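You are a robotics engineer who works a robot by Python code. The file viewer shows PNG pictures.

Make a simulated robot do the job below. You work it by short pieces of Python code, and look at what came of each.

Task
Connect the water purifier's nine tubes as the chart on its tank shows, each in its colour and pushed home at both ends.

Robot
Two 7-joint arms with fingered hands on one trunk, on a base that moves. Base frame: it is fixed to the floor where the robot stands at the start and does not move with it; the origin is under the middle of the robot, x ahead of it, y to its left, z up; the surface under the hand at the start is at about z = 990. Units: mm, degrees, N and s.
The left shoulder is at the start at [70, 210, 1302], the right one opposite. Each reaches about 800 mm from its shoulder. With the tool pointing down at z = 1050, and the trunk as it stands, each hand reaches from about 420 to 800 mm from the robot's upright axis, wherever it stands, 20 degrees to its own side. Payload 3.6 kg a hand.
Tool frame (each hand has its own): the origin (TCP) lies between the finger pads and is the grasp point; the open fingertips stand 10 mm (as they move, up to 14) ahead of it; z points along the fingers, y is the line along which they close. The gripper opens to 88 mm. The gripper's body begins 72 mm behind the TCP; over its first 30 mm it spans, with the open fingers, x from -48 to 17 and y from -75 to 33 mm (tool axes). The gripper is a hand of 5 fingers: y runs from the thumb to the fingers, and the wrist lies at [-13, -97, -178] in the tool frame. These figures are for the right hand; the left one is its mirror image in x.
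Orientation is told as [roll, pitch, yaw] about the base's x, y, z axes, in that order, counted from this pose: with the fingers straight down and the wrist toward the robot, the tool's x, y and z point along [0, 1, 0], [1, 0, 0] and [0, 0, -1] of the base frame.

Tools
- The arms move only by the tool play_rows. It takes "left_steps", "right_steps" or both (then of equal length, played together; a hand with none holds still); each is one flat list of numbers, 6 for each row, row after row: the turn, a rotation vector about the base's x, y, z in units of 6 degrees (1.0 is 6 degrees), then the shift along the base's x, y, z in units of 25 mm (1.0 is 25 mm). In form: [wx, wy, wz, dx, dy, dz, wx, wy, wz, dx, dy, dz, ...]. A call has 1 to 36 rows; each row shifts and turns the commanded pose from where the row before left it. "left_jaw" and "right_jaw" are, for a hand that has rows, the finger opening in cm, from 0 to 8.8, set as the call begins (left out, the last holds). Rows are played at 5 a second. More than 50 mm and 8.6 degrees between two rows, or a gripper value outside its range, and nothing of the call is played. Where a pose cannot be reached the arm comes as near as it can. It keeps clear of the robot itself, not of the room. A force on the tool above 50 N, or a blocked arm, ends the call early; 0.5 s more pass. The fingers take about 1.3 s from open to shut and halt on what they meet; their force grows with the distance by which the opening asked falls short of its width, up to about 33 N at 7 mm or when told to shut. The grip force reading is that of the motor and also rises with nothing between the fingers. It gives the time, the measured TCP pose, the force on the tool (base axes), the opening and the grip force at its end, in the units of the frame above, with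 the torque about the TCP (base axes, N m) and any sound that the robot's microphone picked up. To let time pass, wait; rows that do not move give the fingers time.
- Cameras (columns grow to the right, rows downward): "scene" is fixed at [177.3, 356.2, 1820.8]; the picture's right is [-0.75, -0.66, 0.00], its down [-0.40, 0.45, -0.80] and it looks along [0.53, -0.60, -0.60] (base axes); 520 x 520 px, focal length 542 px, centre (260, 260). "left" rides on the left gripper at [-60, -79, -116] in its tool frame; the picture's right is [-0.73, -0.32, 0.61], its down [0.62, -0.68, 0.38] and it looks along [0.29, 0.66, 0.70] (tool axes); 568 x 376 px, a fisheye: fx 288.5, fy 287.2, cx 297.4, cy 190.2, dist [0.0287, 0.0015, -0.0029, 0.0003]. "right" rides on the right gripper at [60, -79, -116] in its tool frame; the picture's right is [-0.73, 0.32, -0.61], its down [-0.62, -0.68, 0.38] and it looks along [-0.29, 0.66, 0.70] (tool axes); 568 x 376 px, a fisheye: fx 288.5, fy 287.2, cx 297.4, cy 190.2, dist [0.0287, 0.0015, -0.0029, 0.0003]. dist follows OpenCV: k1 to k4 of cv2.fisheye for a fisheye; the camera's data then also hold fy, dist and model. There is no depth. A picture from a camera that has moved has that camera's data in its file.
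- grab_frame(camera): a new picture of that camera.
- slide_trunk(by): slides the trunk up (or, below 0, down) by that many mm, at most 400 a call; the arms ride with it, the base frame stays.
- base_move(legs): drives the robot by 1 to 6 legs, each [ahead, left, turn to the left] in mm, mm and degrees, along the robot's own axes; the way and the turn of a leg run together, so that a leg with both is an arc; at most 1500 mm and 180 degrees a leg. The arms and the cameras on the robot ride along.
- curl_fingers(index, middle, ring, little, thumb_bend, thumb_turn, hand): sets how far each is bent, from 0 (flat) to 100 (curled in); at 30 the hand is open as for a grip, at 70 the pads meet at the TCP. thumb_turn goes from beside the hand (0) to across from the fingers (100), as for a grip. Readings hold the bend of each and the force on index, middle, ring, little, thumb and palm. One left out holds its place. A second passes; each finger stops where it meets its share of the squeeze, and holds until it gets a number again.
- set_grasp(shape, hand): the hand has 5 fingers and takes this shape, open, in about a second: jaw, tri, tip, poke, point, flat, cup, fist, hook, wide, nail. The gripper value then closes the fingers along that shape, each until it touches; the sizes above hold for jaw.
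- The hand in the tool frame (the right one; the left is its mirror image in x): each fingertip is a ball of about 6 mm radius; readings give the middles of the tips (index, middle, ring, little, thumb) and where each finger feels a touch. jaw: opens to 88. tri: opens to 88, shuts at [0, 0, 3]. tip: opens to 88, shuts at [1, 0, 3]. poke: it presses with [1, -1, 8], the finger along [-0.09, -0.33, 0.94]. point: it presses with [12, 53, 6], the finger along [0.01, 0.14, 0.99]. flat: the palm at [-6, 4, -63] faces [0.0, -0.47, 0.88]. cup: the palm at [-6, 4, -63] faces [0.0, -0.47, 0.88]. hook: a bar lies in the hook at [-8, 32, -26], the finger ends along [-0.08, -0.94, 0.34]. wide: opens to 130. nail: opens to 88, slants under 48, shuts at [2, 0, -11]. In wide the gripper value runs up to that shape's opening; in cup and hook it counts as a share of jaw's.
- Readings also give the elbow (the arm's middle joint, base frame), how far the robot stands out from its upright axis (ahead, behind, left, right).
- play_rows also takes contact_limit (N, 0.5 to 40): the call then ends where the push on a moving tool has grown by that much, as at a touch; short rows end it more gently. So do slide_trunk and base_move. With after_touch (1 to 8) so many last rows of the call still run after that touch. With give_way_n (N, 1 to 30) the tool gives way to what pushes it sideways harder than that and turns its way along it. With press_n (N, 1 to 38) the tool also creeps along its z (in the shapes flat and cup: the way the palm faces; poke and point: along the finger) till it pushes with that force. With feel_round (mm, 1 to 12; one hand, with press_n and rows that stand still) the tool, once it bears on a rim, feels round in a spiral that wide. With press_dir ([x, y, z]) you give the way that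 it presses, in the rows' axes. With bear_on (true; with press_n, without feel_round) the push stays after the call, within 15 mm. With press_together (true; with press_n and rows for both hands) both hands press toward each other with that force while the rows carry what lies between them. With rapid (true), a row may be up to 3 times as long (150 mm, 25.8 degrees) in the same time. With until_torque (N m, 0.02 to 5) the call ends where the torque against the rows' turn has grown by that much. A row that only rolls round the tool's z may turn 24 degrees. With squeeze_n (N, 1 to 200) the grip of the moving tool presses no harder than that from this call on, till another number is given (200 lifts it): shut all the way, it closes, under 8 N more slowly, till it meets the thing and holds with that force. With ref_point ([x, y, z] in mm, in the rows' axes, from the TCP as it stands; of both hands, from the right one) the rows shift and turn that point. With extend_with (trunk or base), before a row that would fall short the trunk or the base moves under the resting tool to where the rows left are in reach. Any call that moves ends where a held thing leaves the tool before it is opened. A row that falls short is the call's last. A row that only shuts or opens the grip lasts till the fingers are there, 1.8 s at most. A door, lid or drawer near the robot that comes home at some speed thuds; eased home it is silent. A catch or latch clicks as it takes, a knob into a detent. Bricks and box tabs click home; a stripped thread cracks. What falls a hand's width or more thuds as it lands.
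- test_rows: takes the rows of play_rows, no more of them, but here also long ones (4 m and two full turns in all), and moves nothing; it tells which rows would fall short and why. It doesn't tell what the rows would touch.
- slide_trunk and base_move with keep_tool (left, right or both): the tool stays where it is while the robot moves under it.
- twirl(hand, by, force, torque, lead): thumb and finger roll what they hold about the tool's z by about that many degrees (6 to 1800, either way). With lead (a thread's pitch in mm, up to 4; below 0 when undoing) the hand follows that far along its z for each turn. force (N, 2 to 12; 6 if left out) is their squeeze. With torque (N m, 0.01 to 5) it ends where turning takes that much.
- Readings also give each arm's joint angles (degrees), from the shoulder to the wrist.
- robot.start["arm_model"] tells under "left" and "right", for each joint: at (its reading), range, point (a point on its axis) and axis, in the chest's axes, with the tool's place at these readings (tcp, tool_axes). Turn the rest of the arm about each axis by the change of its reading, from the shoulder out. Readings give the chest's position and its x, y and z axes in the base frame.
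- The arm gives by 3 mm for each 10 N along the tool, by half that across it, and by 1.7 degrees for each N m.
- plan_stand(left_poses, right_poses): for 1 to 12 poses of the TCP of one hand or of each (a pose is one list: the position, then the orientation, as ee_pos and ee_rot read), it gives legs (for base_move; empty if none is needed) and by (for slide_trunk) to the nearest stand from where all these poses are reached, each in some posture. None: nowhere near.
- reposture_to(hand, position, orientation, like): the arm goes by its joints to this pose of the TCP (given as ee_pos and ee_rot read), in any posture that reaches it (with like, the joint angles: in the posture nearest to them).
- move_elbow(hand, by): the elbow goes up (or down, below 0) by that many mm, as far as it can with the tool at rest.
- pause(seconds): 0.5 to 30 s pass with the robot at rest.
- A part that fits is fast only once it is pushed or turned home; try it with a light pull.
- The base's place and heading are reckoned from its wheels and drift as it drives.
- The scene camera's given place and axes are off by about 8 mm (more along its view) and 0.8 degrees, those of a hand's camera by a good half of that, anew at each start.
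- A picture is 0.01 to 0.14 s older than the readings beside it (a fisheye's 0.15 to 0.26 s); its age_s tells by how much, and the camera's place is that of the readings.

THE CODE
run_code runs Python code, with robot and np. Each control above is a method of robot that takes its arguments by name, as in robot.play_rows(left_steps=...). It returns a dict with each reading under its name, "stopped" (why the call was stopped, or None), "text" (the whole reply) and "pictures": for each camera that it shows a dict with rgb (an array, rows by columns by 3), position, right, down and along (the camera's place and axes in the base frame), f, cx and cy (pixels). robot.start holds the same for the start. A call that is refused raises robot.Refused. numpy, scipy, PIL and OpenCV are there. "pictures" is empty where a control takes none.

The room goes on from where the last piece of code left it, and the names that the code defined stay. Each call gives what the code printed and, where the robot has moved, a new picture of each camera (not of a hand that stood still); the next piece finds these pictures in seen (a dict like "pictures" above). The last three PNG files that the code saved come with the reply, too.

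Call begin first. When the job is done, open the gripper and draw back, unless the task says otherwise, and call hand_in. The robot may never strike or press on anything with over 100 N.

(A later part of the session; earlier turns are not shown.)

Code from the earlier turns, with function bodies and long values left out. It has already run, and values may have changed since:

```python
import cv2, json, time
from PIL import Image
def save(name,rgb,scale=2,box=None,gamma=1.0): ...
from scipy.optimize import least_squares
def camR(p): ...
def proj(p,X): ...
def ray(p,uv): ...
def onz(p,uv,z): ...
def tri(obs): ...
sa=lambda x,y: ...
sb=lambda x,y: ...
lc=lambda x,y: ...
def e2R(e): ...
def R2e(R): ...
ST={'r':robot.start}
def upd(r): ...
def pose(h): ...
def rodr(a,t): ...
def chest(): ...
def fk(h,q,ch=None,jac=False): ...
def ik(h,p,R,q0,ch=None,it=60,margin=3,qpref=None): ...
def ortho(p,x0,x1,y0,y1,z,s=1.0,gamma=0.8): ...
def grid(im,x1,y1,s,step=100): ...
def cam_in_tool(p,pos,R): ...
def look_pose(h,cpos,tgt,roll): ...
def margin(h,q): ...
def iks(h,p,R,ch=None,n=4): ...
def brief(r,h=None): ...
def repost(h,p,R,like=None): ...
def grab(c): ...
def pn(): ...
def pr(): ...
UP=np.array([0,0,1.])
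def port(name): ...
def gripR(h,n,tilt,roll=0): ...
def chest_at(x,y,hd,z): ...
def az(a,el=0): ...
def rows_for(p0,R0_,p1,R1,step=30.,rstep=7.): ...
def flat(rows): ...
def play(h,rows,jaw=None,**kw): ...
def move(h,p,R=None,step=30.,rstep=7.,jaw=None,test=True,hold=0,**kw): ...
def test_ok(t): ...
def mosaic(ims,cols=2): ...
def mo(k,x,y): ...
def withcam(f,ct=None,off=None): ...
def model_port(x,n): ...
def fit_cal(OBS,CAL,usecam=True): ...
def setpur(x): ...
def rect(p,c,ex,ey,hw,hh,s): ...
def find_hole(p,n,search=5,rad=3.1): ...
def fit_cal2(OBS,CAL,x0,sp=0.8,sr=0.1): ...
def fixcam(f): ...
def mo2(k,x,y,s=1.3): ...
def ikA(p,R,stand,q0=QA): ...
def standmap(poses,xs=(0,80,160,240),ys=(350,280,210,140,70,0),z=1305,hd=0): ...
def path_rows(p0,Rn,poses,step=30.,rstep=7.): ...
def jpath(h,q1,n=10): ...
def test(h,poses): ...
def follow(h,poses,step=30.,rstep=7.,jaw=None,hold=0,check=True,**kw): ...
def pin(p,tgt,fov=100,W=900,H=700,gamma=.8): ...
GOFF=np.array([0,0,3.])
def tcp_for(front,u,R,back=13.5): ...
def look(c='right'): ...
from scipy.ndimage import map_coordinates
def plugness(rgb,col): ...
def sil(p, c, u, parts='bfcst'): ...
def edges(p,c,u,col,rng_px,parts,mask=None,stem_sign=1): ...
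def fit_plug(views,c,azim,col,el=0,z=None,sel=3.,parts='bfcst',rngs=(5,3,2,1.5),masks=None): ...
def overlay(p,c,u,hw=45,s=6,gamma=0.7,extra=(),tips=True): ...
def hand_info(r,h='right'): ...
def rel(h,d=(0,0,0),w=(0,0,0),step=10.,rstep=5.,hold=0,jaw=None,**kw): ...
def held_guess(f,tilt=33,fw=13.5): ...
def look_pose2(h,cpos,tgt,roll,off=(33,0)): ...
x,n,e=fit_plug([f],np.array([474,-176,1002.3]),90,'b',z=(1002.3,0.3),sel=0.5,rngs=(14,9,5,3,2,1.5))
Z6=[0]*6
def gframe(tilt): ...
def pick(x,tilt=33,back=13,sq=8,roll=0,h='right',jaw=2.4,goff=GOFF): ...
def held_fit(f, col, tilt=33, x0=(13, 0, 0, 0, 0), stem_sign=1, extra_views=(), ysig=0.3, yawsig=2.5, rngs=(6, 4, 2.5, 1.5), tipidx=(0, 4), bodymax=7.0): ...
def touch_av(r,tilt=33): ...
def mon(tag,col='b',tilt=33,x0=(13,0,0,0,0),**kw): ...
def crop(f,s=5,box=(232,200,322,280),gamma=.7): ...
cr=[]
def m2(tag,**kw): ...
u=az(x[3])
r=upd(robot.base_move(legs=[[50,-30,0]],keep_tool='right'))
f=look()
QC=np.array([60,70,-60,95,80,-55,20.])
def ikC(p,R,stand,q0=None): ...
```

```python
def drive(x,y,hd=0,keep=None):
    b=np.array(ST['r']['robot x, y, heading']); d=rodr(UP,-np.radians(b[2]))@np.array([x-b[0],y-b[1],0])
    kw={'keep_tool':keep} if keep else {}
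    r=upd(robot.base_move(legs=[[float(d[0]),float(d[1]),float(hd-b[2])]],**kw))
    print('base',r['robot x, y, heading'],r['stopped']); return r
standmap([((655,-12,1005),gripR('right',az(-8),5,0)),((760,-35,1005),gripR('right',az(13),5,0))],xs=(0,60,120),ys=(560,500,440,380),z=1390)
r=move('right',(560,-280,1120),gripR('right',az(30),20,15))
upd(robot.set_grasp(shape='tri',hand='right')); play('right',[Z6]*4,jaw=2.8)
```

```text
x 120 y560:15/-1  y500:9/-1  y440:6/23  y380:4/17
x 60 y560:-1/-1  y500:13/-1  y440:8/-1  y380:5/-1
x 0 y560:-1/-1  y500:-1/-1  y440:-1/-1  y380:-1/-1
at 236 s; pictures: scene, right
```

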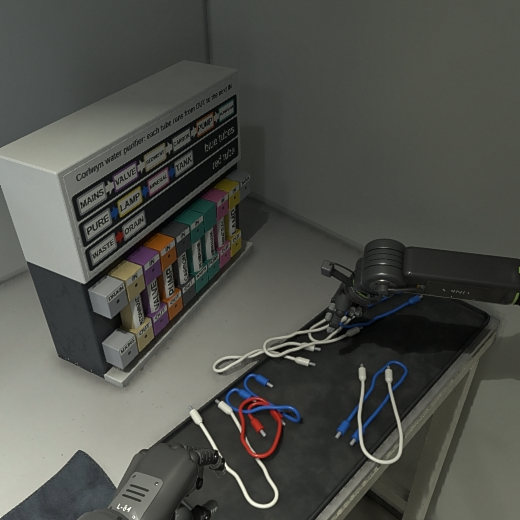

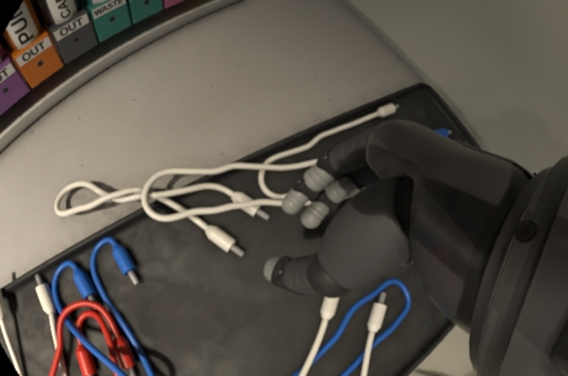

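```python
p,R=pose('left'); r=move('left',p+np.array([-20,0,110.]),R); brief(r,'left')
drive(110,470)
r=move('right',(612,-20,1055),gripR('right',az(10),15,10),hold=3); brief(r,'right')
f=look()
x,n,e=fit_plug([f],np.array([664,-15,1003]),-10,'w',z=(1003,1),sel=5,rngs=(14,9,5,3,2,1.5)); print(x,n,e)
Image.fromarray(overlay(f,x[:3],az(x[3],x[4]))).save('b.png')
```

```text
left pos [380.4, 164.7, 1436.3] rot [-17.3, -33.4, -64.6] F [-1.0, 0.0, -0.5] open 18.8 grip 0.0 q [68.5, 62.7, -36.8, 120.9, 125.2, -55.8, -7.2] elbow [206.9, 532.6, 1353.9]
stopped None base [-21.9, 61.7, -0.4] out [612.0, 267.0, 552.0, 534.0] chest [-16.7, 59.5, 1390.6]
base [110.9, 468.1, -0.2] None
right pos [611.5, -21.9, 1052.0] rot [15.2, 10.3, -79.7] F [0.6, 0.7, 0.6] open 26.9 grip 0.1 q [47.0, 73.7, -65.2, 93.9, -133.9, 68.3, -64.5] elbow [264.4, -33.4, 1323.9]
stopped None base [110.7, 467.8, -0.2] out [531.0, 267.0, 551.0, 562.0] chest [112.1, 463.7, 1390.7]
[ 662.99  -24.62 1003.04  -13.92    0.26] [26] 0.32062531558949703
at 243 s; pictures: scene, right, left, b.png
```

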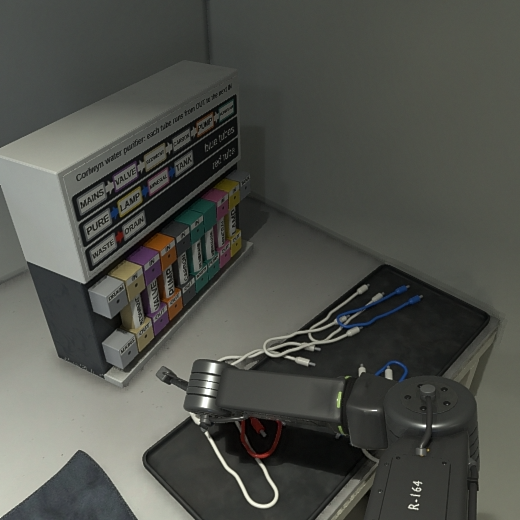

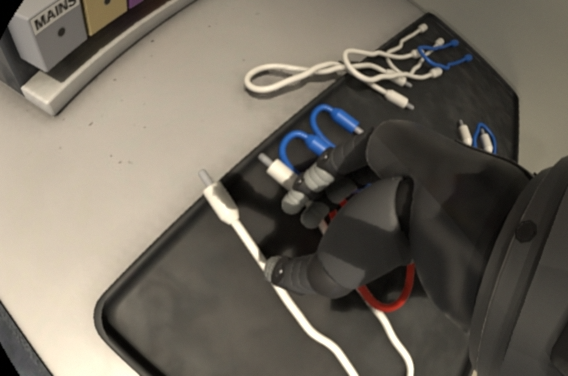

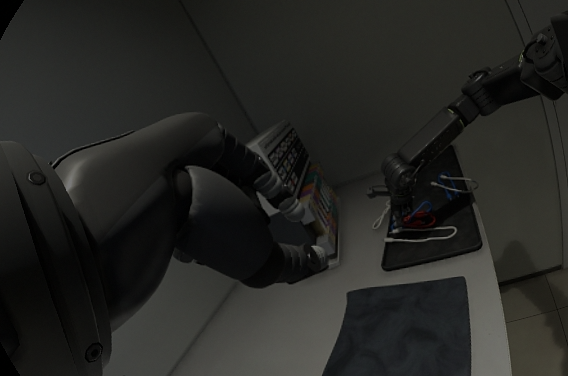

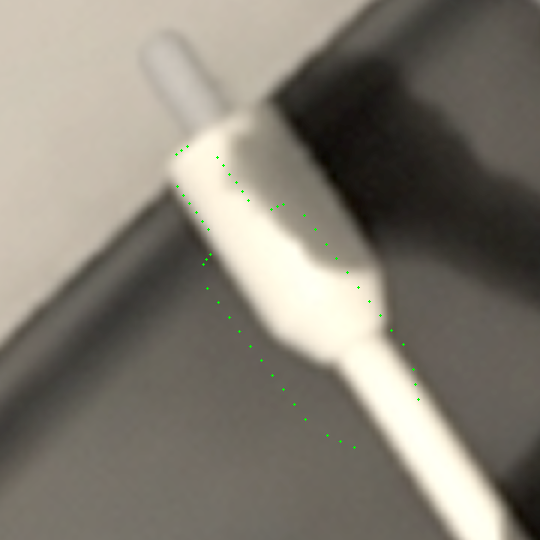

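```python
f1=f
r=move('right',(635,-70,1065),gripR('right',az(30),20,20),hold=3); f2=look()
def zoom(f,uv,hw=45,s=6,gamma=.7):
    x0,y0=int(uv[0]-hw),int(uv[1]-hw)
    M=np.array([[s,0,-(x0-0.5)*s-.5],[0,s,-(y0-0.5)*s-.5]],float)
    im=cv2.warpAffine(f['rgb'],M,(2*hw*s,2*hw*s),flags=cv2.INTER_CUBIC); im=(255*(im/255.)**gamma).astype(np.uint8)
    for a in range((x0//10+1)*10,x0+2*hw,10):
        U=int(M[0]@[a,0,1]); cv2.line(im,(U,0),(U,6),(0,255,0),1); 
        if a%20==0: cv2.putText(im,str(a),(U-14,20),0,0.45,(0,255,0),1)
    for b in range((y0//10+1)*10,y0+2*hw,10):
        W=int(M[1]@[0,b,1]); cv2.line(im,(0,W),(6,W),(0,255,0),1)
        if b%20==0: cv2.putText(im,str(b),(8,W+5),0,0.45,(0,255,0),1)
    return im
Image.fromarray(mosaic([zoom(g,proj(g,[670,-22,1006])[0]) for g in (f1,f2)])).save('a.png')
```

```text
at 245 s; pictures: scene, right, a.png
```

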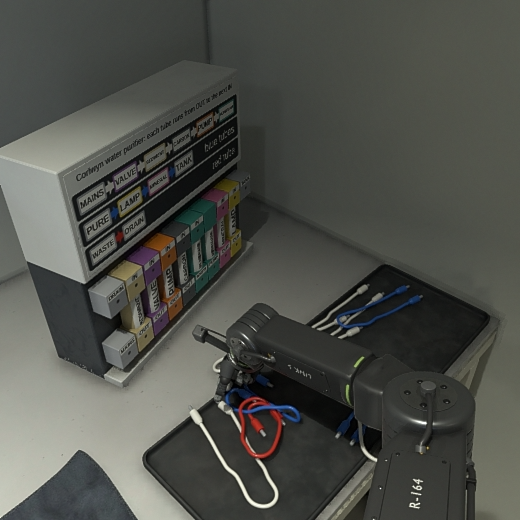

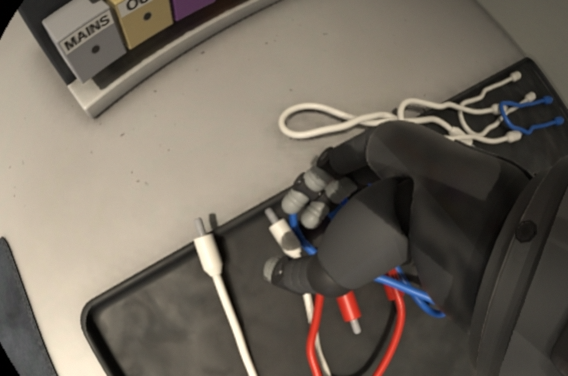

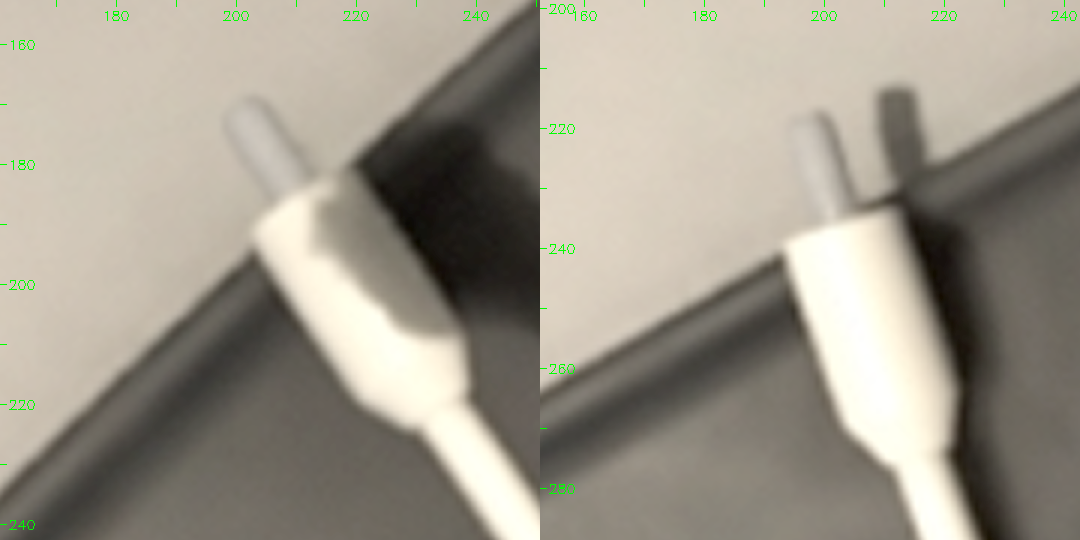

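```python
def edges(p,c,u,col,rng_px,parts,mask=None,stem_sign=0):
    X,N,K=sil(p,c,u,parts); uv=proj(p,X); n2=proj(p,X+0.3*N)-uv; n2/=np.linalg.norm(n2,axis=1)[:,None]
    if '_pl' not in p or p['_pl'][0]!=col: p['_pl']=(col,plugness(p['rgb'],col),p['rgb'].astype(np.float32))
    _,gb,rgbf=p['_pl']
    ts=np.arange(-rng_px-1,rng_px+1.01,0.25); out=[]
    for i in range(len(X)):
        if mask is not None and mask(uv[i],K[i]): continue
        pts=uv[i]+ts[:,None]*n2[i]
        if K[i] in 'st':
            val=np.array([map_coordinates(rgbf[...,k],[pts[:,1],pts[:,0]],order=1,mode='nearest') for k in range(3)])
            d=np.sqrt(((val[:,:-8]-val[:,8:])**2).mean(0)) if stem_sign==0 else stem_sign*(val[:,:-8]-val[:,8:]).mean(0)
        else:
            val=map_coordinates(gb,[pts[:,1],pts[:,0]],order=1,mode='nearest'); d=val[:-8]-val[8:]
        tt=ts[4:-4]
        j=np.argmax(d*np.exp(-(tt/rng_px)**2*0.5))
        if d[j]>8 and 0<j<len(d)-1:
            lo,hi=max(j-3,0),min(j+4,len(d)); ww=np.maximum(d[lo:hi]-0.6*d[j],0)
            out.append((i,uv[i]+n2[i]*(ww@tt[lo:hi]/ww.sum()),n2[i],min(1,d[j]/30)))
    return out
def search_plug(p,c,azim,col,dxy=18,daz=40,el=0):
    g=cv2.GaussianBlur(plugness(p['rgb'],col),(0,0),0.8); gs=cv2.GaussianBlur(p['rgb'].astype(np.float32).mean(2),(0,0),0.8)
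    off=np.array([(a,b,0) for a in np.arange(-dxy,dxy+.1,1.5) for b in np.arange(-dxy,dxy+.1,1.5)]); best=(-1e9,)
    for a in np.arange(azim-daz,azim+daz+.1,4):
        X,N,K=sil(p,np.array(c,float),az(a,el)); st=np.isin(K,['s','t'])
        ui=proj(p,(off[:,None]+X-1.5*N).reshape(-1,3)); uo=proj(p,(off[:,None]+X+1.5*N).reshape(-1,3))
        S_=lambda im,uv:map_coordinates(im,[uv[:,1],uv[:,0]],order=1,mode='nearest').reshape(len(off),-1)
        db=np.clip(S_(g,ui)-S_(g,uo),-40,40); ds=np.clip(np.abs(S_(gs,ui)-S_(gs,uo)),0,30)
        W=np.where(np.isin(K,['f','c']),2.5,1.)
        sc=(np.where(st,ds,db)*W).sum(1)/W.sum(); j=sc.argmax()
        if sc[j]>best[0]: best=(sc[j],np.array(c)+off[j],a)
    return best
def locate(views,c,azim,col,dxy=18,daz=40,flat_=True,show='a.png'):
    sc,c1,a1=search_plug(views[0],c,azim,col,dxy,daz)
    if len(views)==1 or flat_: x,n,e=fit_plug(views,c1,a1,col,z=(c[2],0.5),sel=1.,rngs=(4,2.5,1.5))
    else: x,n,e=fit_plug(views,c1,a1,col,z=(c[2],8),sel=25.,rngs=(6,4,2.5,1.5))
    print('plug',x.round(1),'score',round(sc),n,round(e,2))
    if show: Image.fromarray(mosaic([overlay(f,x[:3],az(x[3],x[4]),hw=40,s=5) for f in views],len(views))).save(show)
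    return x
x=locate([f2,f1],[672,-22,1005],-10,'w',flat_=False)
```

```text
plug [ 670.8  -30.1 1008.3  -22.5  -11.5] score 35 [38, 41] 0.32
at 245 s; pictures: a.png
```

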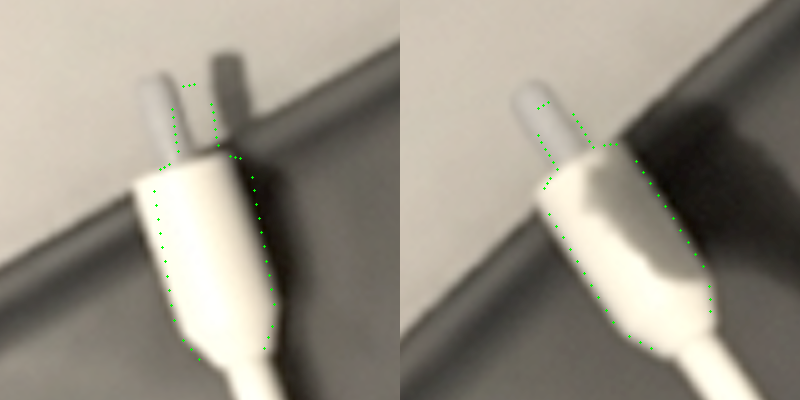

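```python
def from_clicks(views,tips,tails,col,z=None,show='a.png'):
    if z is None:
        T,_=tri(list(zip(views,tips))); B,_=tri(list(zip(views,tails)))
    else: T=onz(views[0],tips[0],z); B=onz(views[0],tails[0],z)
    u=T-B; L=np.linalg.norm(u); u/=L; c=(T+B)/2+u*(20.5-13); a=np.degrees(np.arctan2(u[1],u[0])); el=np.degrees(np.arcsin(u[2]))
    if z is None: x,n,e=fit_plug(views,c,a,col,el=el,sel=25.,rngs=(2.5,2,1.5))
    else: x,n,e=fit_plug(views,c,a,col,z=(z,0.5),sel=1.,rngs=(3,2,1.5))
    print('len',round(L,1),'plug',x.round(1),n,round(e,2))
    if show: Image.fromarray(mosaic([overlay(f,x[:3],az(x[3],x[4]),hw=40,s=5) for f in views],len(views))).save(show)
    return x
x=from_clicks([f1,f2],[(201.5,170),(197.5,217.5)],[(234.5,221.5),(216,275)],'w')
```

```text
len 41.6 plug [ 671.9  -28.2 1014.9  -15.5    9. ] [43, 46] 0.21
at 245 s; pictures: a.png
```

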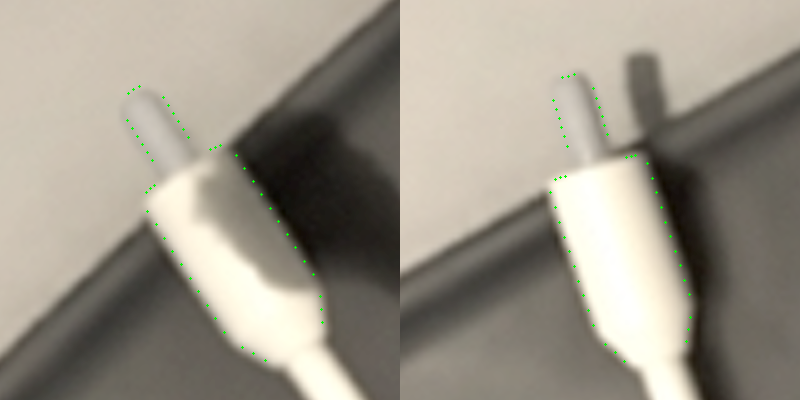

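```python
TH=40
u=az(x[3],x[4]); Rg=gripR('right',u,TH,0); pg=tcp_for(x[:3],u,Rg,13)
print(test('right',[(pg+UP*25,Rg),(pg,Rg)]))
r=move('right',pg+UP*22,Rg,hold=1,jaw=2.6)
r=move('right',pg,Rg,step=3,hold=2,contact_limit=2.5); hand_info(r); print(pg)
f0=look()
Image.fromarray(overlay(f0,x[:3],u,hw=50,s=6)).save('a.png')
```

```text
True
pos [659.1, -22.7, 1017.2] rot [48.9, 0.2, -105.5] F [-0.46, -0.57, -0.16] M [0.0, 0.0, -0.01] open 25.0 grip 0.0 ff [0.1, 0.0, 0.0, 0.0, 0.1, 0.0] tips [[6.6, 18.8, 4.2], [-7.4, 18.3, 2.9], [0.1, -18.1, 3.5]] stop None []
[ 657.34  -24.12 1014.84]
at 250 s; pictures: scene, right, a.png
```

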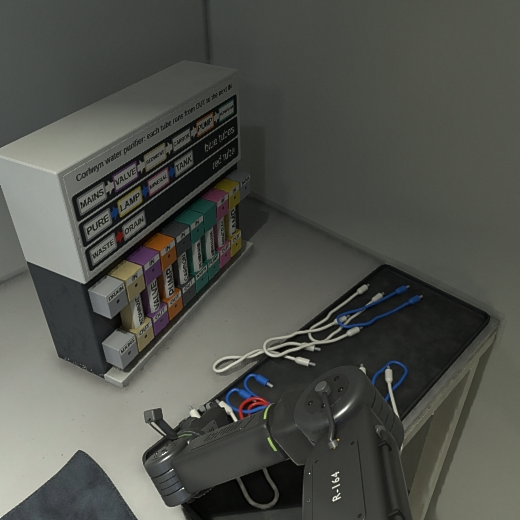

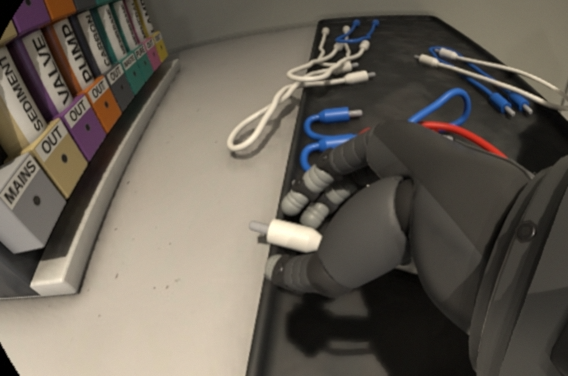

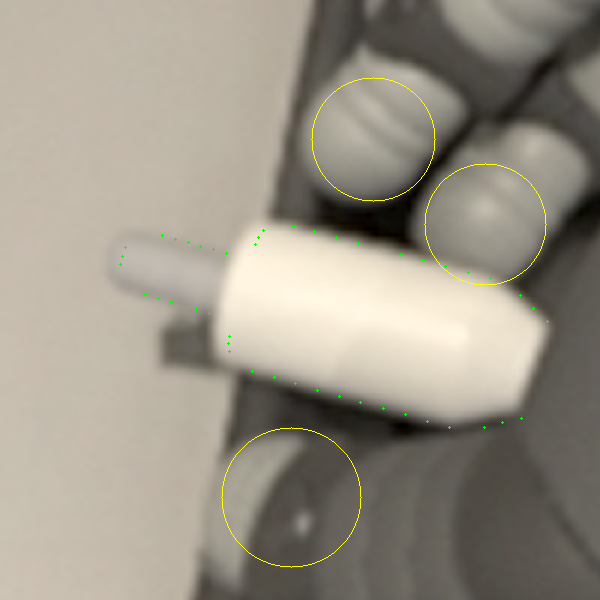

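```python
r=rel('right',(0,0,-1.5),hold=1)
r=play('right',[Z6]*8,jaw=0,squeeze_n=10); hand_info(r)
cr=[]; ims=[]
kw=dict(col='w',tilt=TH,tipidx=(0,1,4),stem_sign=0)
m2('closed',**kw)
r=rel('right',(0,0,12),step=4,hold=2); m2('lift',**kw)
r=upd(robot.pause(seconds=10)); m2('wait',**kw)
r=play('right',[Z6]*8,jaw=0,squeeze_n=16); m2('sq16',**kw)
Image.fromarray(mosaic(cr+ims,4)).save('a.png')
```

```text
pos [658.4, -23.7, 1014.7] rot [48.9, 0.2, -105.5] F [-0.14, 0.22, 0.91] M [0.02, -0.01, 0.02] open 7.0 grip 9.6 ff [6.7, 3.5, 0.0, 0.1, 10.3, 0.1] tips [[7.3, 8.2, 3.1], [-7.0, 8.4, 3.1], [0.6, -11.5, 2.4]] stop None [('right_touch', [[7.5, 5.3, 3.5], [-5.8, 6.6, 1.4], None, None, [0.3, -7.9, 1.9]])]
closed t 253.3 [13.2 -1.6 -0.2 -6.6  0.1] [20] ff [6.7, 3.5, 10.3] [(0, 'c', [5.7, 8.2, 4.6], 'd', [0.4, -2.9, -0.2]), (1, 'c', [-5.3, 8.4, -4.6], 'd', [-0.2, -1.8, 2.1]), (4, 'c', [0.1, -11.5, 0.8], 'd', [-0.6, 3.6, 0.2])]
lift t 254.9 [ 12.8  -1.7   0.8 -15.8  -0.2] [20] ff [6.3, 3.6, 9.8] [(0, 'c', [5.7, 8.2, 4.6], 'd', [-0.1, -3.0, -1.4]), (1, 'c', [-5.3, 8.4, -4.6], 'd', [-0.6, -2.6, 1.5]), (4, 'c', [-1.6, -11.7, -0.0], 'd', [1.2, 4.4, 0.3])]
wait t 265.4 [ 12.8  -1.3   0.4 -21.3  -0.1] [19] ff [6.8, 3.5, 9.5] [(0, 'c', [5.7, 8.2, 4.6], 'd', [0.1, -3.1, -1.5]), (1, 'c', [-6.3, 8.2, -3.6], 'd', [1.3, -2.3, 1.5]), (4, 'c', [-1.7, -10.9, -0.3], 'd', [0.7, 3.9, 0.2])]
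sq16 t 267.0 [12.6 -0.7 -3.5  1.2  0. ] [13] ff [8.3, 5.4, 10.5] [(0, 'c', [7.5, 8.3, 4.7], 'd', [-0.6, -4.0, -1.9]), (1, 'c', [-6.7, 8.2, -4.2], 'd', [1.4, -1.6, 3.0]), (4, 'c', [-3.0, -9.6, -1.2], 'd', [1.9, 3.5, 1.5])]
at 267 s; pictures: scene, right, a.png
```

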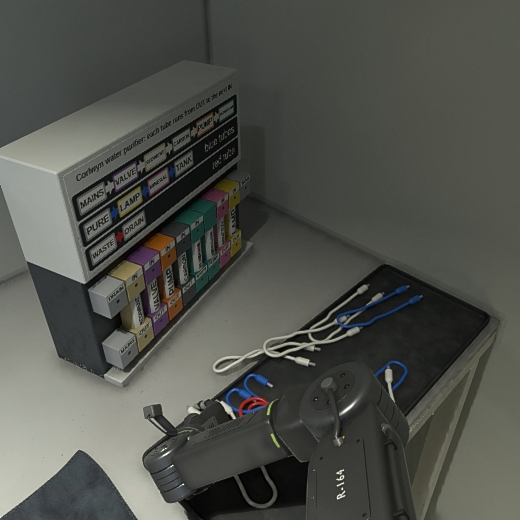

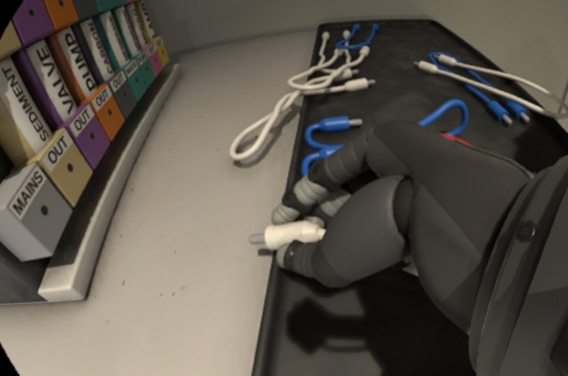

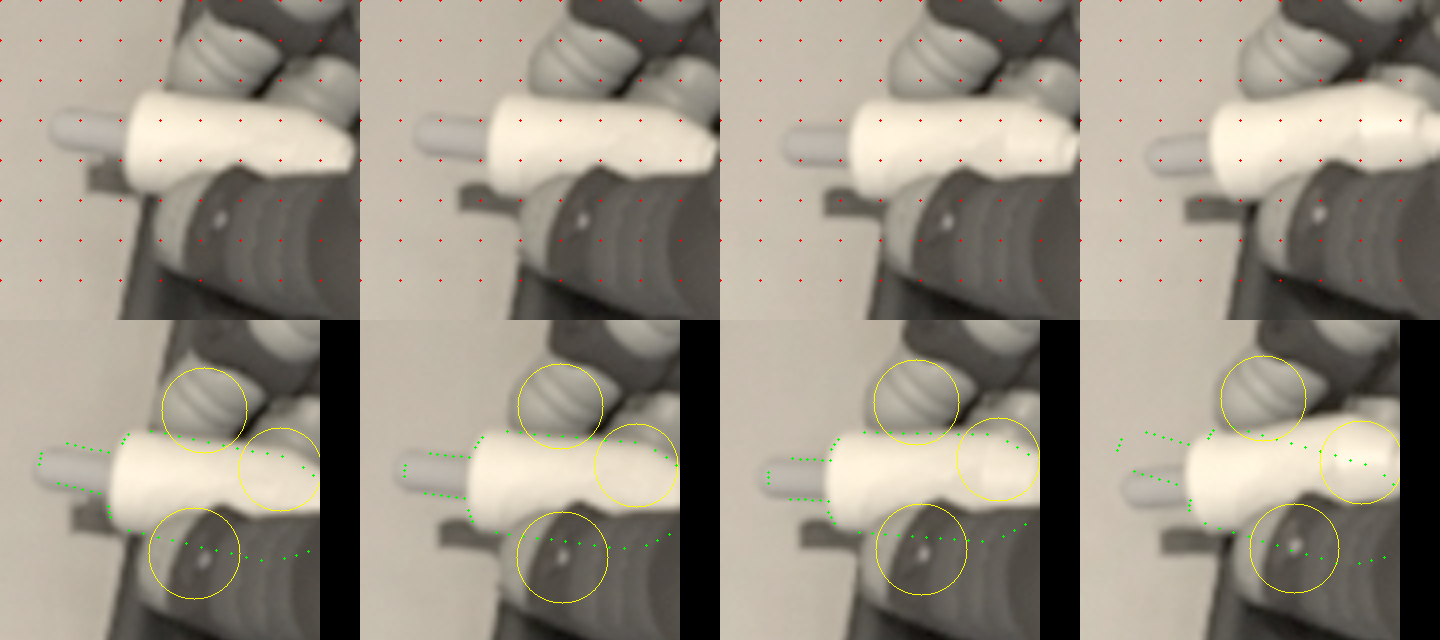

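```python
def held2(f,col,th0=None,x0=None,extra_views=(),ysig=0.5,yawsig=3,rngs=(3,2,1.5),bodymax=7.,stem_sign=0,tipidx=(0,1,4),verbose=False):
    p,R=f['tcp']; tips=f['tips']; ey0=(np.mean([tips[i][1] for i in tipidx[:-1]])+tips[4][1])/2
    def pose_t(x):  # x: front dist, ey, ev, theta, yaw
        a,y,v=gframe(x[3]); u=a*np.cos(np.radians(x[4]))+y*np.sin(np.radians(x[4]))
        return GOFF+x[1]*y+x[2]*v+x[0]*u,u
    def pose_(x): c,u=pose_t(x); return p+R@c,R@u
    def circles(g): return [(proj(g,p+R@t)[0],7.3*g['f']/np.linalg.norm(p+R@t-g['position'])) for t in tips[list(tipidx)]]
    if x0 is None:
        g=cv2.GaussianBlur(plugness(f['rgb'],col),(0,0),0.7); gs=cv2.GaussianBlur(f['rgb'].astype(np.float32),(0,0),0.7); best=(-1e9,); C=circles(f)
        for th in (np.arange(0,121,4) if th0 is None else np.arange(th0-20,th0+21,4)):
            a,y,v=gframe(th); c,u=pose_([13,ey0,0,th,0]); X,N,K=sil(f,c,u,'bfst'); keep=(X-c)@u>-16; X,N,K=X[keep],N[keep],K[keep]
            o=[(d,e) for d in np.arange(-7,7.1,0.7) for e in np.arange(-5,5.1,0.7)]; off=np.array([R@(d*a+e*v) for d,e in o])
            ui=proj(f,(off[:,None]+X-1.2*N).reshape(-1,3)); uo=proj(f,(off[:,None]+X+1.2*N).reshape(-1,3))
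            S_=lambda im,uv:map_coordinates(im,[uv[:,1],uv[:,0]],order=1,mode='nearest').reshape(len(off),-1)
            db=np.clip(S_(g,ui)-S_(g,uo),-30,30); ds=np.clip(np.sqrt(sum((S_(gs[...,k],ui)-S_(gs[...,k],uo))**2 for k in range(3))/3),0,20)
            W=np.where(K=='f',2.5,np.where(K=='t',2,1.)); sc=(np.where(np.isin(K,['s','t']),ds,db)*W).sum(1)/W.sum(); j=sc.argmax()
            if sc[j]>best[0]: best=(sc[j],[13+o[j][0],ey0,o[j][1],th,0])
        x0=best[1]
    x=np.array(x0,float); views=[f]+list(extra_views)
    for rp in rngs:
        c,u=pose_(x); E=[]
        for g in views:
            C=circles(g); X,_,K=sil(g,c,u,'bfst'); ax=(X-c)@u
            e=edges(g,c,u,col,rp,'bfst',lambda uv,k:any(np.linalg.norm(uv-cc)<rr for cc,rr in C[-1:]) ,stem_sign)
            E.append([t for t in e if ax[t[0]]>-bodymax])
        def res(z):
            c,u=pose_(z); o=[]
            for g,e in zip(views,E):
                uv=proj(g,sil(g,c,u,'bfst')[0]); o+=[w*(uv[i]-m)@n/0.5 for i,m,n,w in e]
            return np.array(o+[(z[1]-ey0)/ysig*3,z[4]/yawsig*3,(z[3]-x0[3])/30,z[2]/10])
        s=least_squares(res,x,loss='soft_l1'); x=s.x
    return x,*pose_(x),[len(e) for e in E]
ims=[]
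def m3(tag,col='w',**kw):
    r=ST['r']; f=look(); xx,c,u,n=held2(f,col,**kw); ims.append(overlay(f,c,u,hw=40,s=4))
    print(tag,'t',r['time'],xx.round(1),n,'ff',[r['right_finger forces'][i] for i in (0,1,4)],[r['right_fingertips'][i] for i in (0,1,4)]); return xx,c,u,f
m3('now')
r=move('right',pose('right')[0]+UP*22,gripR('right',az(-10),72,0),step=5,rstep=4,hold=2); m3('tilted')
for k in range(2): r=upd(robot.pause(seconds=8)); m3('wait')
Image.fromarray(mosaic(ims,4)).save('a.png')
```

```text
now t 267.0 [  7.7  -0.7   6.3 108.3   1.1] [18] ff [8.3, 5.4, 10.5] [[8.8, 8.3, 4.2], [-7.8, 8.2, 1.9], [-3.1, -9.6, 2.0]]
TEST: right hand would fall short: row 3, 4 (row 3: joint 3, 5 at its end (1 is at the shoulder); short by 6.0 mm and 6.0 degrees; another posture of the arm reaches the last pose; with extend_with the robot looks for a place from which the rows are in reach)
right fingertips at the last pose, as now bent (base frame): [[663.0, -33.0, 1056.0], [658.0, -31.0, 1041.0], [601.0, -10.0, 1046.0], [593.0, -9.0, 1038.0], [661.0, -15.0, 1046.0]]
Traceback (most recent call last):
  File "code49", line 39, in <module>
    r=move('right',pose('right')[0]+UP*22,gripR('right',az(-10),72,0),step=5,rstep=4,hold=2); m3('tilted')
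  File "code11", line 21, in move
    if not test_ok(t): print('TEST:',t['text']); raise RuntimeError('not reachable')
                                                 ^^^^^^^^^^^^^^^^^^^^^^^^^^^^^^^^^^^
RuntimeError: not reachable
at 267 s; pictures: scene
```

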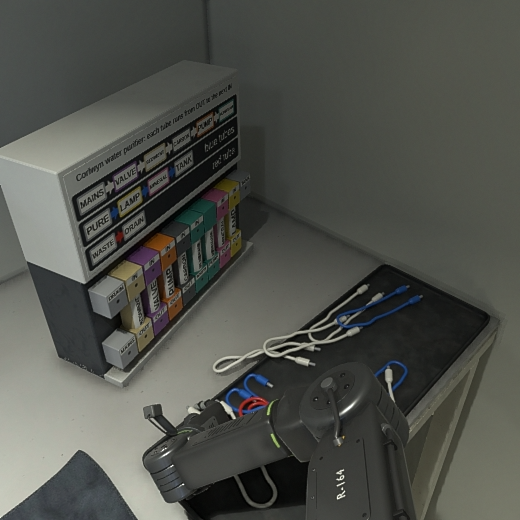

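```python
r=move('right',pose('right')[0]+UP*40+np.array([15,-10,0]),gripR('right',az(3),70,35),step=5,rstep=4,hold=2); brief(r,'right')
cr=[]
def m3(tag,col='w',**kw):
    r=ST['r']; f=look(); xx,c,u,n=held2(f,col,**kw); ims.append(overlay(f,c,u,hw=40,s=4)); cr.append(crop(f,4,(240,200,320,280)))
    print(tag,'t',r['time'],xx.round(1),n,'ff',[r['right_finger forces'][i] for i in (0,1,4)],[r['right_fingertips'][i] for i in (0,1,4)]); return xx,c,u,f
ims=[]
m3('tilted',th0=72)
for k in range(3): r=upd(robot.pause(seconds=8)); m3('wait',th0=72)
Image.fromarray(mosaic(cr+ims,4)).save('a.png')
```

```text
TEST: right hand would fall short: row 4, 5, 6 (row 4: joint 3, 5 at its end (1 is at the shoulder); short by 6.0 mm and 7.0 degrees; another posture of the arm reaches the last pose; with extend_with the robot looks for a place from which the rows are in reach)
right fingertips at the last pose, as now bent (base frame): [[681.0, -45.0, 1068.0], [674.0, -36.0, 1057.0], [614.0, -34.0, 1069.0], [606.0, -30.0, 1062.0], [673.0, -24.0, 1070.0]]
Traceback (most recent call last):
  File "code50", line 2, in <module>
    r=move('right',pose('right')[0]+UP*40+np.array([15,-10,0]),gripR('right',az(3),70,35),step=5,rstep=4,hold=2); brief(r,'right')
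  File "code11", line 21, in move
    if not test_ok(t): print('TEST:',t['text']); raise RuntimeError('not reachable')
                                                 ^^^^^^^^^^^^^^^^^^^^^^^^^^^^^^^^^^^
RuntimeError: not reachable
at 267 s; pictures: scene
```

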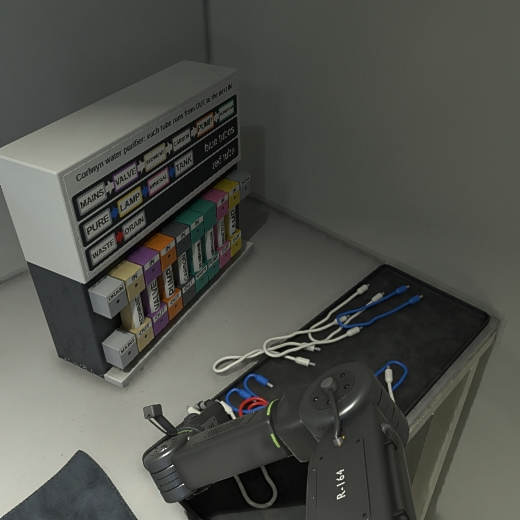

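```python
q0=np.array(ST['r']['right_joint angles']); print(q0)
b=ST['r']['robot x, y, heading']
for ro in (35,50,65,80):
    for aa in (3,13):
        m,q,pts=ikA(pose('right')[0]+UP*50+np.array([35,-10,0]),gripR('right',az(aa),70,ro),(b[0],b[1],0,1390),q0); print(ro,aa,round(m),q.round().astype(int).tolist(),pts[3].round().astype(int).tolist())
for stand in [(110,300,0,1390),(110,150,0,1390),(150,50,0,1390),(150,150,0,1300)]:
  for ro in (20,50,80):
    for nm in ('L0','U0'):
        p=port(nm)-12*pn(); R=gripR('right',pn(),75,ro)
        m,q,pts=ikA(p,R,stand,[70,50,-90,70,-120,30,-50]); m2_,q2,pts2=ikA(p,R,stand,[60,40,-60,70,40,-40,120])
        print(stand,ro,nm,'A',round(m),q.round().astype(int).tolist(),'C',round(m2_),q2.round().astype(int).tolist())
```

```text
[  69.2   59.6 -110.    88.2 -163.3   74.5    7.8]
35 3 4 [8, 57, -15, 86, -160, 37, -22] [231, 7, 1223]
35 13 13 [22, 70, -43, 82, -151, 20, -17] [245, -22, 1285]
50 3 18 [45, 74, -73, 83, -146, 20, 6] [263, -28, 1320]
50 13 42 [70, 74, -105, 77, -108, 5, -30] [280, -28, 1346]
65 3 46 [67, 75, -101, 77, -89, 8, -31] [278, -29, 1344]
65 13 62 [53, 73, -82, 69, -47, 19, -85] [275, -26, 1325]
80 3 61 [49, 73, -77, 70, -42, 20, -73] [271, -26, 1320]
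80 13 47 [50, 70, -76, 59, -32, 34, -91] [286, -18, 1311]
(110, 300, 0, 1390) 20 L0 A -1 [87, 26, -144, 64, -161, 44, 49] C 33 [28, 10, -1, 65, -21, -31, 131]
(110, 300, 0, 1390) 20 U0 A -1 [106, 37, -144, 84, -161, 47, 42] C 27 [33, 21, -12, 84, -7, -54, 132]
(110, 300, 0, 1390) 50 L0 A 9 [50, 42, -65, 65, -155, 30, 0] C 39 [31, 18, -6, 65, 17, -42, 132]
(110, 300, 0, 1390) 50 U0 A 23 [69, 52, -78, 81, -141, 42, 1] C 20 [38, 27, -12, 81, 22, -61, 141]
(110, 300, 0, 1390) 80 L0 A 53 [57, 43, -75, 55, -84, 21, -37] C 35 [41, 34, -32, 55, 68, -38, 137]
(110, 300, 0, 1390) 80 U0 A 48 [70, 53, -77, 72, -97, 33, -16] C 20 [45, 39, -25, 72, 58, -55, 152]
(110, 150, 0, 1390) 20 L0 A 3 [83, 13, -139, 65, -161, 57, 51] C 18 [28, -5, -8, 65, -45, -39, 149]
(110, 150, 0, 1390) 20 U0 A 7 [95, 26, -124, 84, -157, 65, 32] C 20 [34, 1, -16, 84, -28, -61, 136]
(110, 150, 0, 1390) 50 L0 A 3 [79, 26, -120, 69, -161, 39, 54] C 20 [29, -3, -3, 69, -9, -46, 140]
(110, 150, 0, 1390) 50 U0 A 14 [78, 37, -91, 85, -150, 55, 23] C 13 [36, 2, -9, 85, -4, -68, 142]
(110, 150, 0, 1390) 80 L0 A 27 [54, 33, -71, 66, -137, 28, 13] C 27 [32, 4, -4, 66, 24, -50, 143]
(110, 150, 0, 1390) 80 U0 A 36 [70, 41, -77, 82, -128, 40, 18] C 10 [38, 5, -3, 82, 21, -71, 152]
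(150, 50, 0, 1390) 20 L0 A 7 [81, 4, -134, 69, -157, 70, 49] C 12 [24, -11, -19, 69, -55, -50, 159]
(150, 50, 0, 1390) 20 U0 A 7 [101, 9, -132, 87, -146, 74, 44] C 11 [29, -12, -20, 87, -43, -66, 139]
(150, 50, 0, 1390) 50 L0 A 3 [78, 17, -118, 76, -161, 54, 57] C 10 [23, -13, -9, 76, -25, -50, 149]
(150, 50, 0, 1390) 50 U0 A 14 [86, 26, -104, 91, -150, 65, 41] C 9 [31, -12, -12, 91, -20, -72, 145]
(150, 50, 0, 1390) 80 L0 A 6 [50, 26, -70, 77, -158, 40, 33] C 12 [24, -11, -2, 77, 6, -53, 148]
(150, 50, 0, 1390) 80 U0 A 21 [70, 33, -80, 92, -143, 51, 38] C 6 [32, -11, -4, 92, 4, -75, 154]
(150, 150, 0, 1300) 20 L0 A 3 [94, 25, -131, 91, -161, 70, 43] C 22 [24, 0, -14, 91, -32, -59, 136]
(150, 150, 0, 1300) 20 U0 A 8 [107, 33, -121, 100, -150, 73, 27] C 8 [34, -9, -6, 100, -30, -73, 117]
(150, 150, 0, 1300) 50 L0 A 5 [72, 41, -91, 93, -159, 57, 30] C 15 [26, -1, -6, 93, -7, -66, 139]
(150, 150, 0, 1300) 50 U0 A 17 [91, 44, -94, 100, -141, 64, 24] C -1 [50, 30, -37, 100, 20, -78, 169]
(150, 150, 0, 1300) 80 L0 A 25 [59, 45, -72, 91, -139, 41, 24] C 11 [28, 3, -1, 91, 20, -70, 150]
(150, 150, 0, 1300) 80 U0 A 30 [80, 49, -78, 97, -124, 51, 24] C -1 [43, 21, -16, 96, 34, -78, 169]
at 267 s; pictures: none, as the robot has not moved
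```

```python
p0=pose('right')[0]
r=follow('right',[(p0+np.array([10,-3,20]),gripR('right',az(-3),52,25)),(p0+np.array([30,-10,42]),gripR('right',az(10),68,55))],step=5,rstep=4,hold=2); brief(r,'right')
cr=[]
def m3(tag,col='w',**kw):
    r=ST['r']; f=look(); xx,c,u,n=held2(f,col,**kw); ims.append(overlay(f,c,u,hw=40,s=4)); cr.append(crop(f,4,(240,200,320,280)))
    print(tag,'t',r['time'],xx.round(1),n,'ff',[r['right_finger forces'][i] for i in (0,1,4)],[r['right_fingertips'][i] for i in (0,1,4)]); return xx,c,u,f
ims=[]
m3('tilted',th0=72)
for k in range(3): r=upd(robot.pause(seconds=8)); m3('wait',th0=72)
Image.fromarray(mosaic(cr+ims,4)).save('a.png')
```

```text
right pos [687.8, -35.3, 1069.6] rot [67.8, 54.9, -80.0] F [-0.6, -1.0, -1.3] open 4.2 grip 12.1 q [94.5, 70.8, -138.9, 77.9, -113.0, -1.7, -9.8] elbow [296.8, -28.8, 1375.0]
stopped None base [110.7, 467.8, -0.2] out [599.0, 267.0, 551.0, 578.0] chest [112.7, 464.1, 1386.5]
tilted t 271.1 [11.9 -2.  -1.2 59.7 -0.9] [23] ff [8.0, 3.9, 11.4] [[8.5, 6.8, 3.9], [-7.1, 5.9, 2.4], [-4.4, -10.3, 1.4]]
wait t 279.3 [11.6 -2.  -1.7 58.1 -1.8] [20] ff [7.9, 3.8, 11.3] [[8.5, 6.8, 3.9], [-7.1, 5.9, 2.4], [-4.4, -10.3, 1.4]]
wait t 287.3 [11.7 -2.  -1.7 58.  -1.6] [20] ff [8.0, 3.8, 11.3] [[8.5, 6.8, 3.9], [-7.1, 5.9, 2.4], [-4.4, -10.3, 1.4]]
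wait t 295.3 [11.5 -2.  -1.6 58.1 -2.1] [20] ff [8.0, 3.8, 11.3] [[8.5, 6.8, 3.9], [-7.1, 5.9, 2.4], [-4.4, -10.3, 1.4]]
at 295 s; pictures: scene, right, a.png
```

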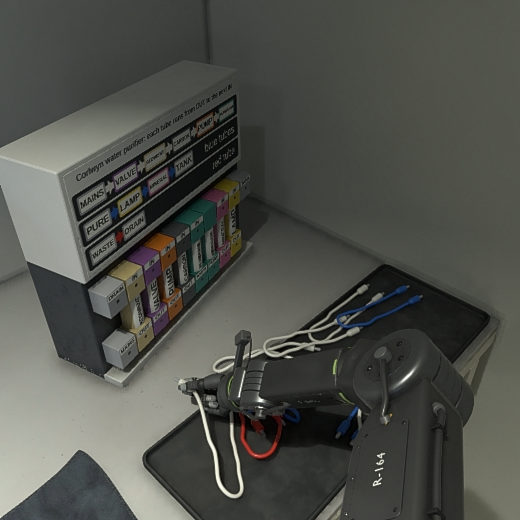

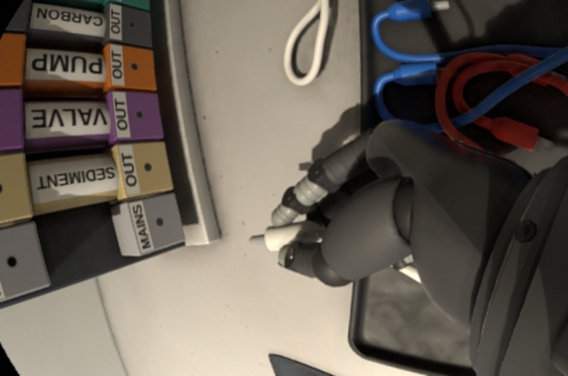

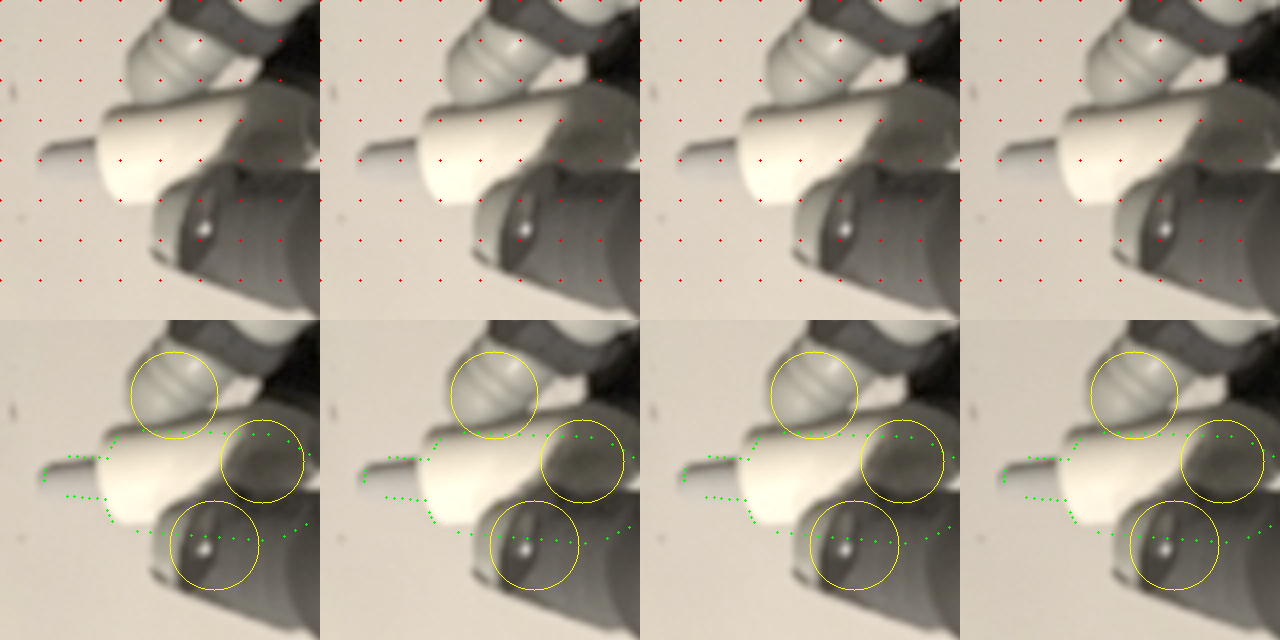

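```python
r=drive(140,260,0,keep='right'); hand_info(r); brief(r)
tgt=port('L0')-30*pn()
for cp in (port('L0')-140*pn()-150*pr()+UP*45,port('L0')-90*pn()-190*pr()+UP*40):
  for roll in range(-30,120,30):
    p,R=look_pose2('left',cp,tgt,roll,(25,0))
    q,ep,er,pts=ik('left',p,R,[60,10,-60,60,130,-50,-roll-60]); print(cp.round(),roll,p.round(),q.round(),round(ep),round(margin('left',q).min()),pts[3].round(),pts[5].round())
```

```text
base [138.1, 255.7, 0.2] None
pos [687.8, -33.5, 1069.1] rot [68.0, 55.1, -79.7] F [-1.4, -0.9, -0.8] M [-0.02, -0.02, 0.01] open 4.1 grip 11.9 ff [8.5, 4.2, 0.0, 0.0, 11.1, 0.0] tips [[8.5, 6.8, 3.9], [-7.1, 5.9, 2.4], [-3.7, -9.3, 1.7]] stop None [('right_touch', [[7.0, 5.0, 4.4], [-6.2, 5.2, 1.2], None, None, [-2.4, -5.9, 1.8]])]
left pos [539.3, 365.1, 1435.1] rot [-17.2, -33.4, -64.2] F [-0.5, -0.3, -0.2] open 18.8 grip 0.0 q [69.4, 62.9, -37.7, 120.6, 125.7, -55.6, -7.5] elbow [362.1, 730.8, 1353.8]
right pos [687.8, -33.5, 1069.1] rot [68.0, 55.1, -79.7] F [-1.4, -0.9, -0.8] open 4.1 grip 11.9 q [30.1, 66.2, -58.6, 111.5, -164.0, 43.6, 19.3] elbow [293.9, -224.4, 1271.7]
stopped None base [138.1, 255.7, 0.2] out [568.0, 267.0, 552.0, 555.0] chest [142.4, 256.8, 1389.2]
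[ 667.   99. 1104.] -30 [ 783.   51. 1019.] [ 52. -20. -90.  18. 105.  21.  31.] 7 3 [ 431.  337. 1219.] [ 627.  182. 1067.]
[ 667.   99. 1104.] 0 [ 802.   63. 1045.] [  42.  -20.  -28.   31.  161.   -6. -119.] 11 3 [ 418.  351. 1194.] [ 652.  205. 1096.]
[ 667.   99. 1104.] 30 [ 812.   62. 1079.] [  45.  -20.  -32.   31.  161.   -7. -143.] 2 3 [ 429.  350. 1207.] [ 664.  197. 1123.]
[ 667.   99. 1104.] 60 [ 809.   47. 1110.] [  46.  -20.  -35.   37.  113.   -6. -123.] 0 3 [ 430.  349. 1209.] [ 664.  181. 1156.]
[ 667.   99. 1104.] 90 [ 795.   23. 1132.] [  63.  -12.  -86.   42.  118.   12. -103.] 0 11 [ 473.  377. 1257.] [ 651.  157. 1180.]
[ 707.  149. 1099.] -30 [ 803.   63. 1019.] [ 49. -20.  -7.  10. 117. -27. -68.] 39 3 [ 447.  361. 1223.] [ 668.  259. 1061.]
[ 707.  149. 1099.] 0 [ 824.   70. 1045.] [ 56. -20.   0.   5. 115. -33. -99.] 39 3 [ 465.  365. 1250.] [ 690.  264. 1092.]
[ 707.  149. 1099.] 30 [ 832.   67. 1079.] [  59.  -20.   -6.    5.  116.  -37. -122.] 34 3 [ 471.  362. 1265.] [ 705.  262. 1119.]
[ 707.  149. 1099.] 60 [ 825.   55. 1111.] [  62.  -20.  -10.    5.  113.  -39. -143.] 37 3 [ 477.  360. 1279.] [ 718.  260. 1146.]
[ 707.  149. 1099.] 90 [ 804.   37. 1132.] [  62.  -20.  -51.   14.  143.  -35. -162.] 0 3 [ 466.  343. 1272.] [ 709.  212. 1173.]
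at 300 s; pictures: scene, left
```

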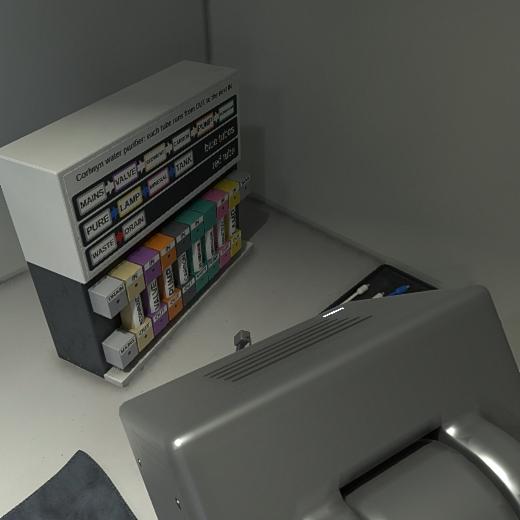

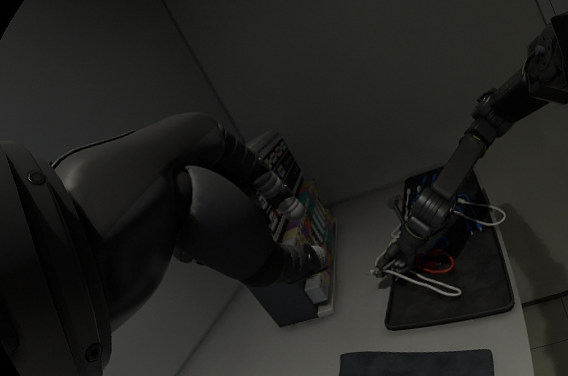

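```python
r=move('right',port('L0')-70*pn()+UP*3,gripR('right',pn(),70,68),step=8,rstep=3,hold=2); hand_info(r); print(r['right_joint angles'])
r=drive(140,205,0,keep='right')
tgt=port('L0')-30*pn(); cp=port('L0')-130*pn()-165*pr()+UP*55
p,R=look_pose2('left',cp,tgt,65,(28,0))
q,ep,er,pts=ik('left',p,R,[55,0,-60,45,120,-10,-110]); print(p,q.round(),ep,pts[3].round())
ps=jpath('left',q,8); print(np.array([a for a,b in ps])); print(test('left',ps)); brief(r)
```

```text
pos [767.7, -33.3, 1060.7] rot [70.8, 67.9, -76.6] F [-0.59, -0.31, -0.9] M [-0.02, -0.01, 0.01] open 4.1 grip 12.5 ff [9.0, 4.4, 0.1, 0.0, 10.8, 0.1] tips [[8.5, 6.8, 3.9], [-7.8, 5.8, 2.8], [-3.7, -9.3, 1.7]] stop None [('right_touch', [[7.2, 4.9, 3.4], [-5.8, 5.1, 0.1], None, None, [-2.6, -4.6, 2.0]])]
[41.0, 56.7, -62.0, 89.7, -139.1, 29.6, 3.0]
base [137.3, 205.1, -0.3] None
[ 809.99   51.43 1126.08] [ 55.   1. -69.  55.  96.   3. -73.] 0.0001031833346008691 [ 469.  398. 1218.]
[[ 601.83  293.43 1427.18]
 [ 662.3   266.6  1405.17]
 [ 716.11  236.06 1369.77]
 [ 759.84  202.   1323.99]
 [ 791.24  165.3  1271.99]
 [ 809.5   127.21 1218.56]
 [ 815.21   88.95 1168.51]
 [ 809.99   51.43 1126.08]]
True
left pos [540.0, 314.9, 1435.4] rot [-17.2, -33.4, -64.4] F [-0.1, -0.3, -0.2] open 18.8 grip 0.1 q [69.3, 63.0, -37.7, 120.8, 125.7, -55.5, -7.5] elbow [366.5, 684.2, 1356.0]
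right pos [767.0, -31.0, 1062.2] rot [70.1, 68.1, -77.1] F [-0.4, -0.8, -0.7] open 4.1 grip 12.2 q [40.4, 51.4, -61.1, 93.1, -147.8, 36.1, 10.2] elbow [356.7, -228.3, 1238.1]
stopped None base [137.3, 205.1, -0.3] out [647.0, 267.0, 553.0, 509.0] chest [143.6, 207.6, 1388.6]
at 306 s; pictures: scene, right, left
```

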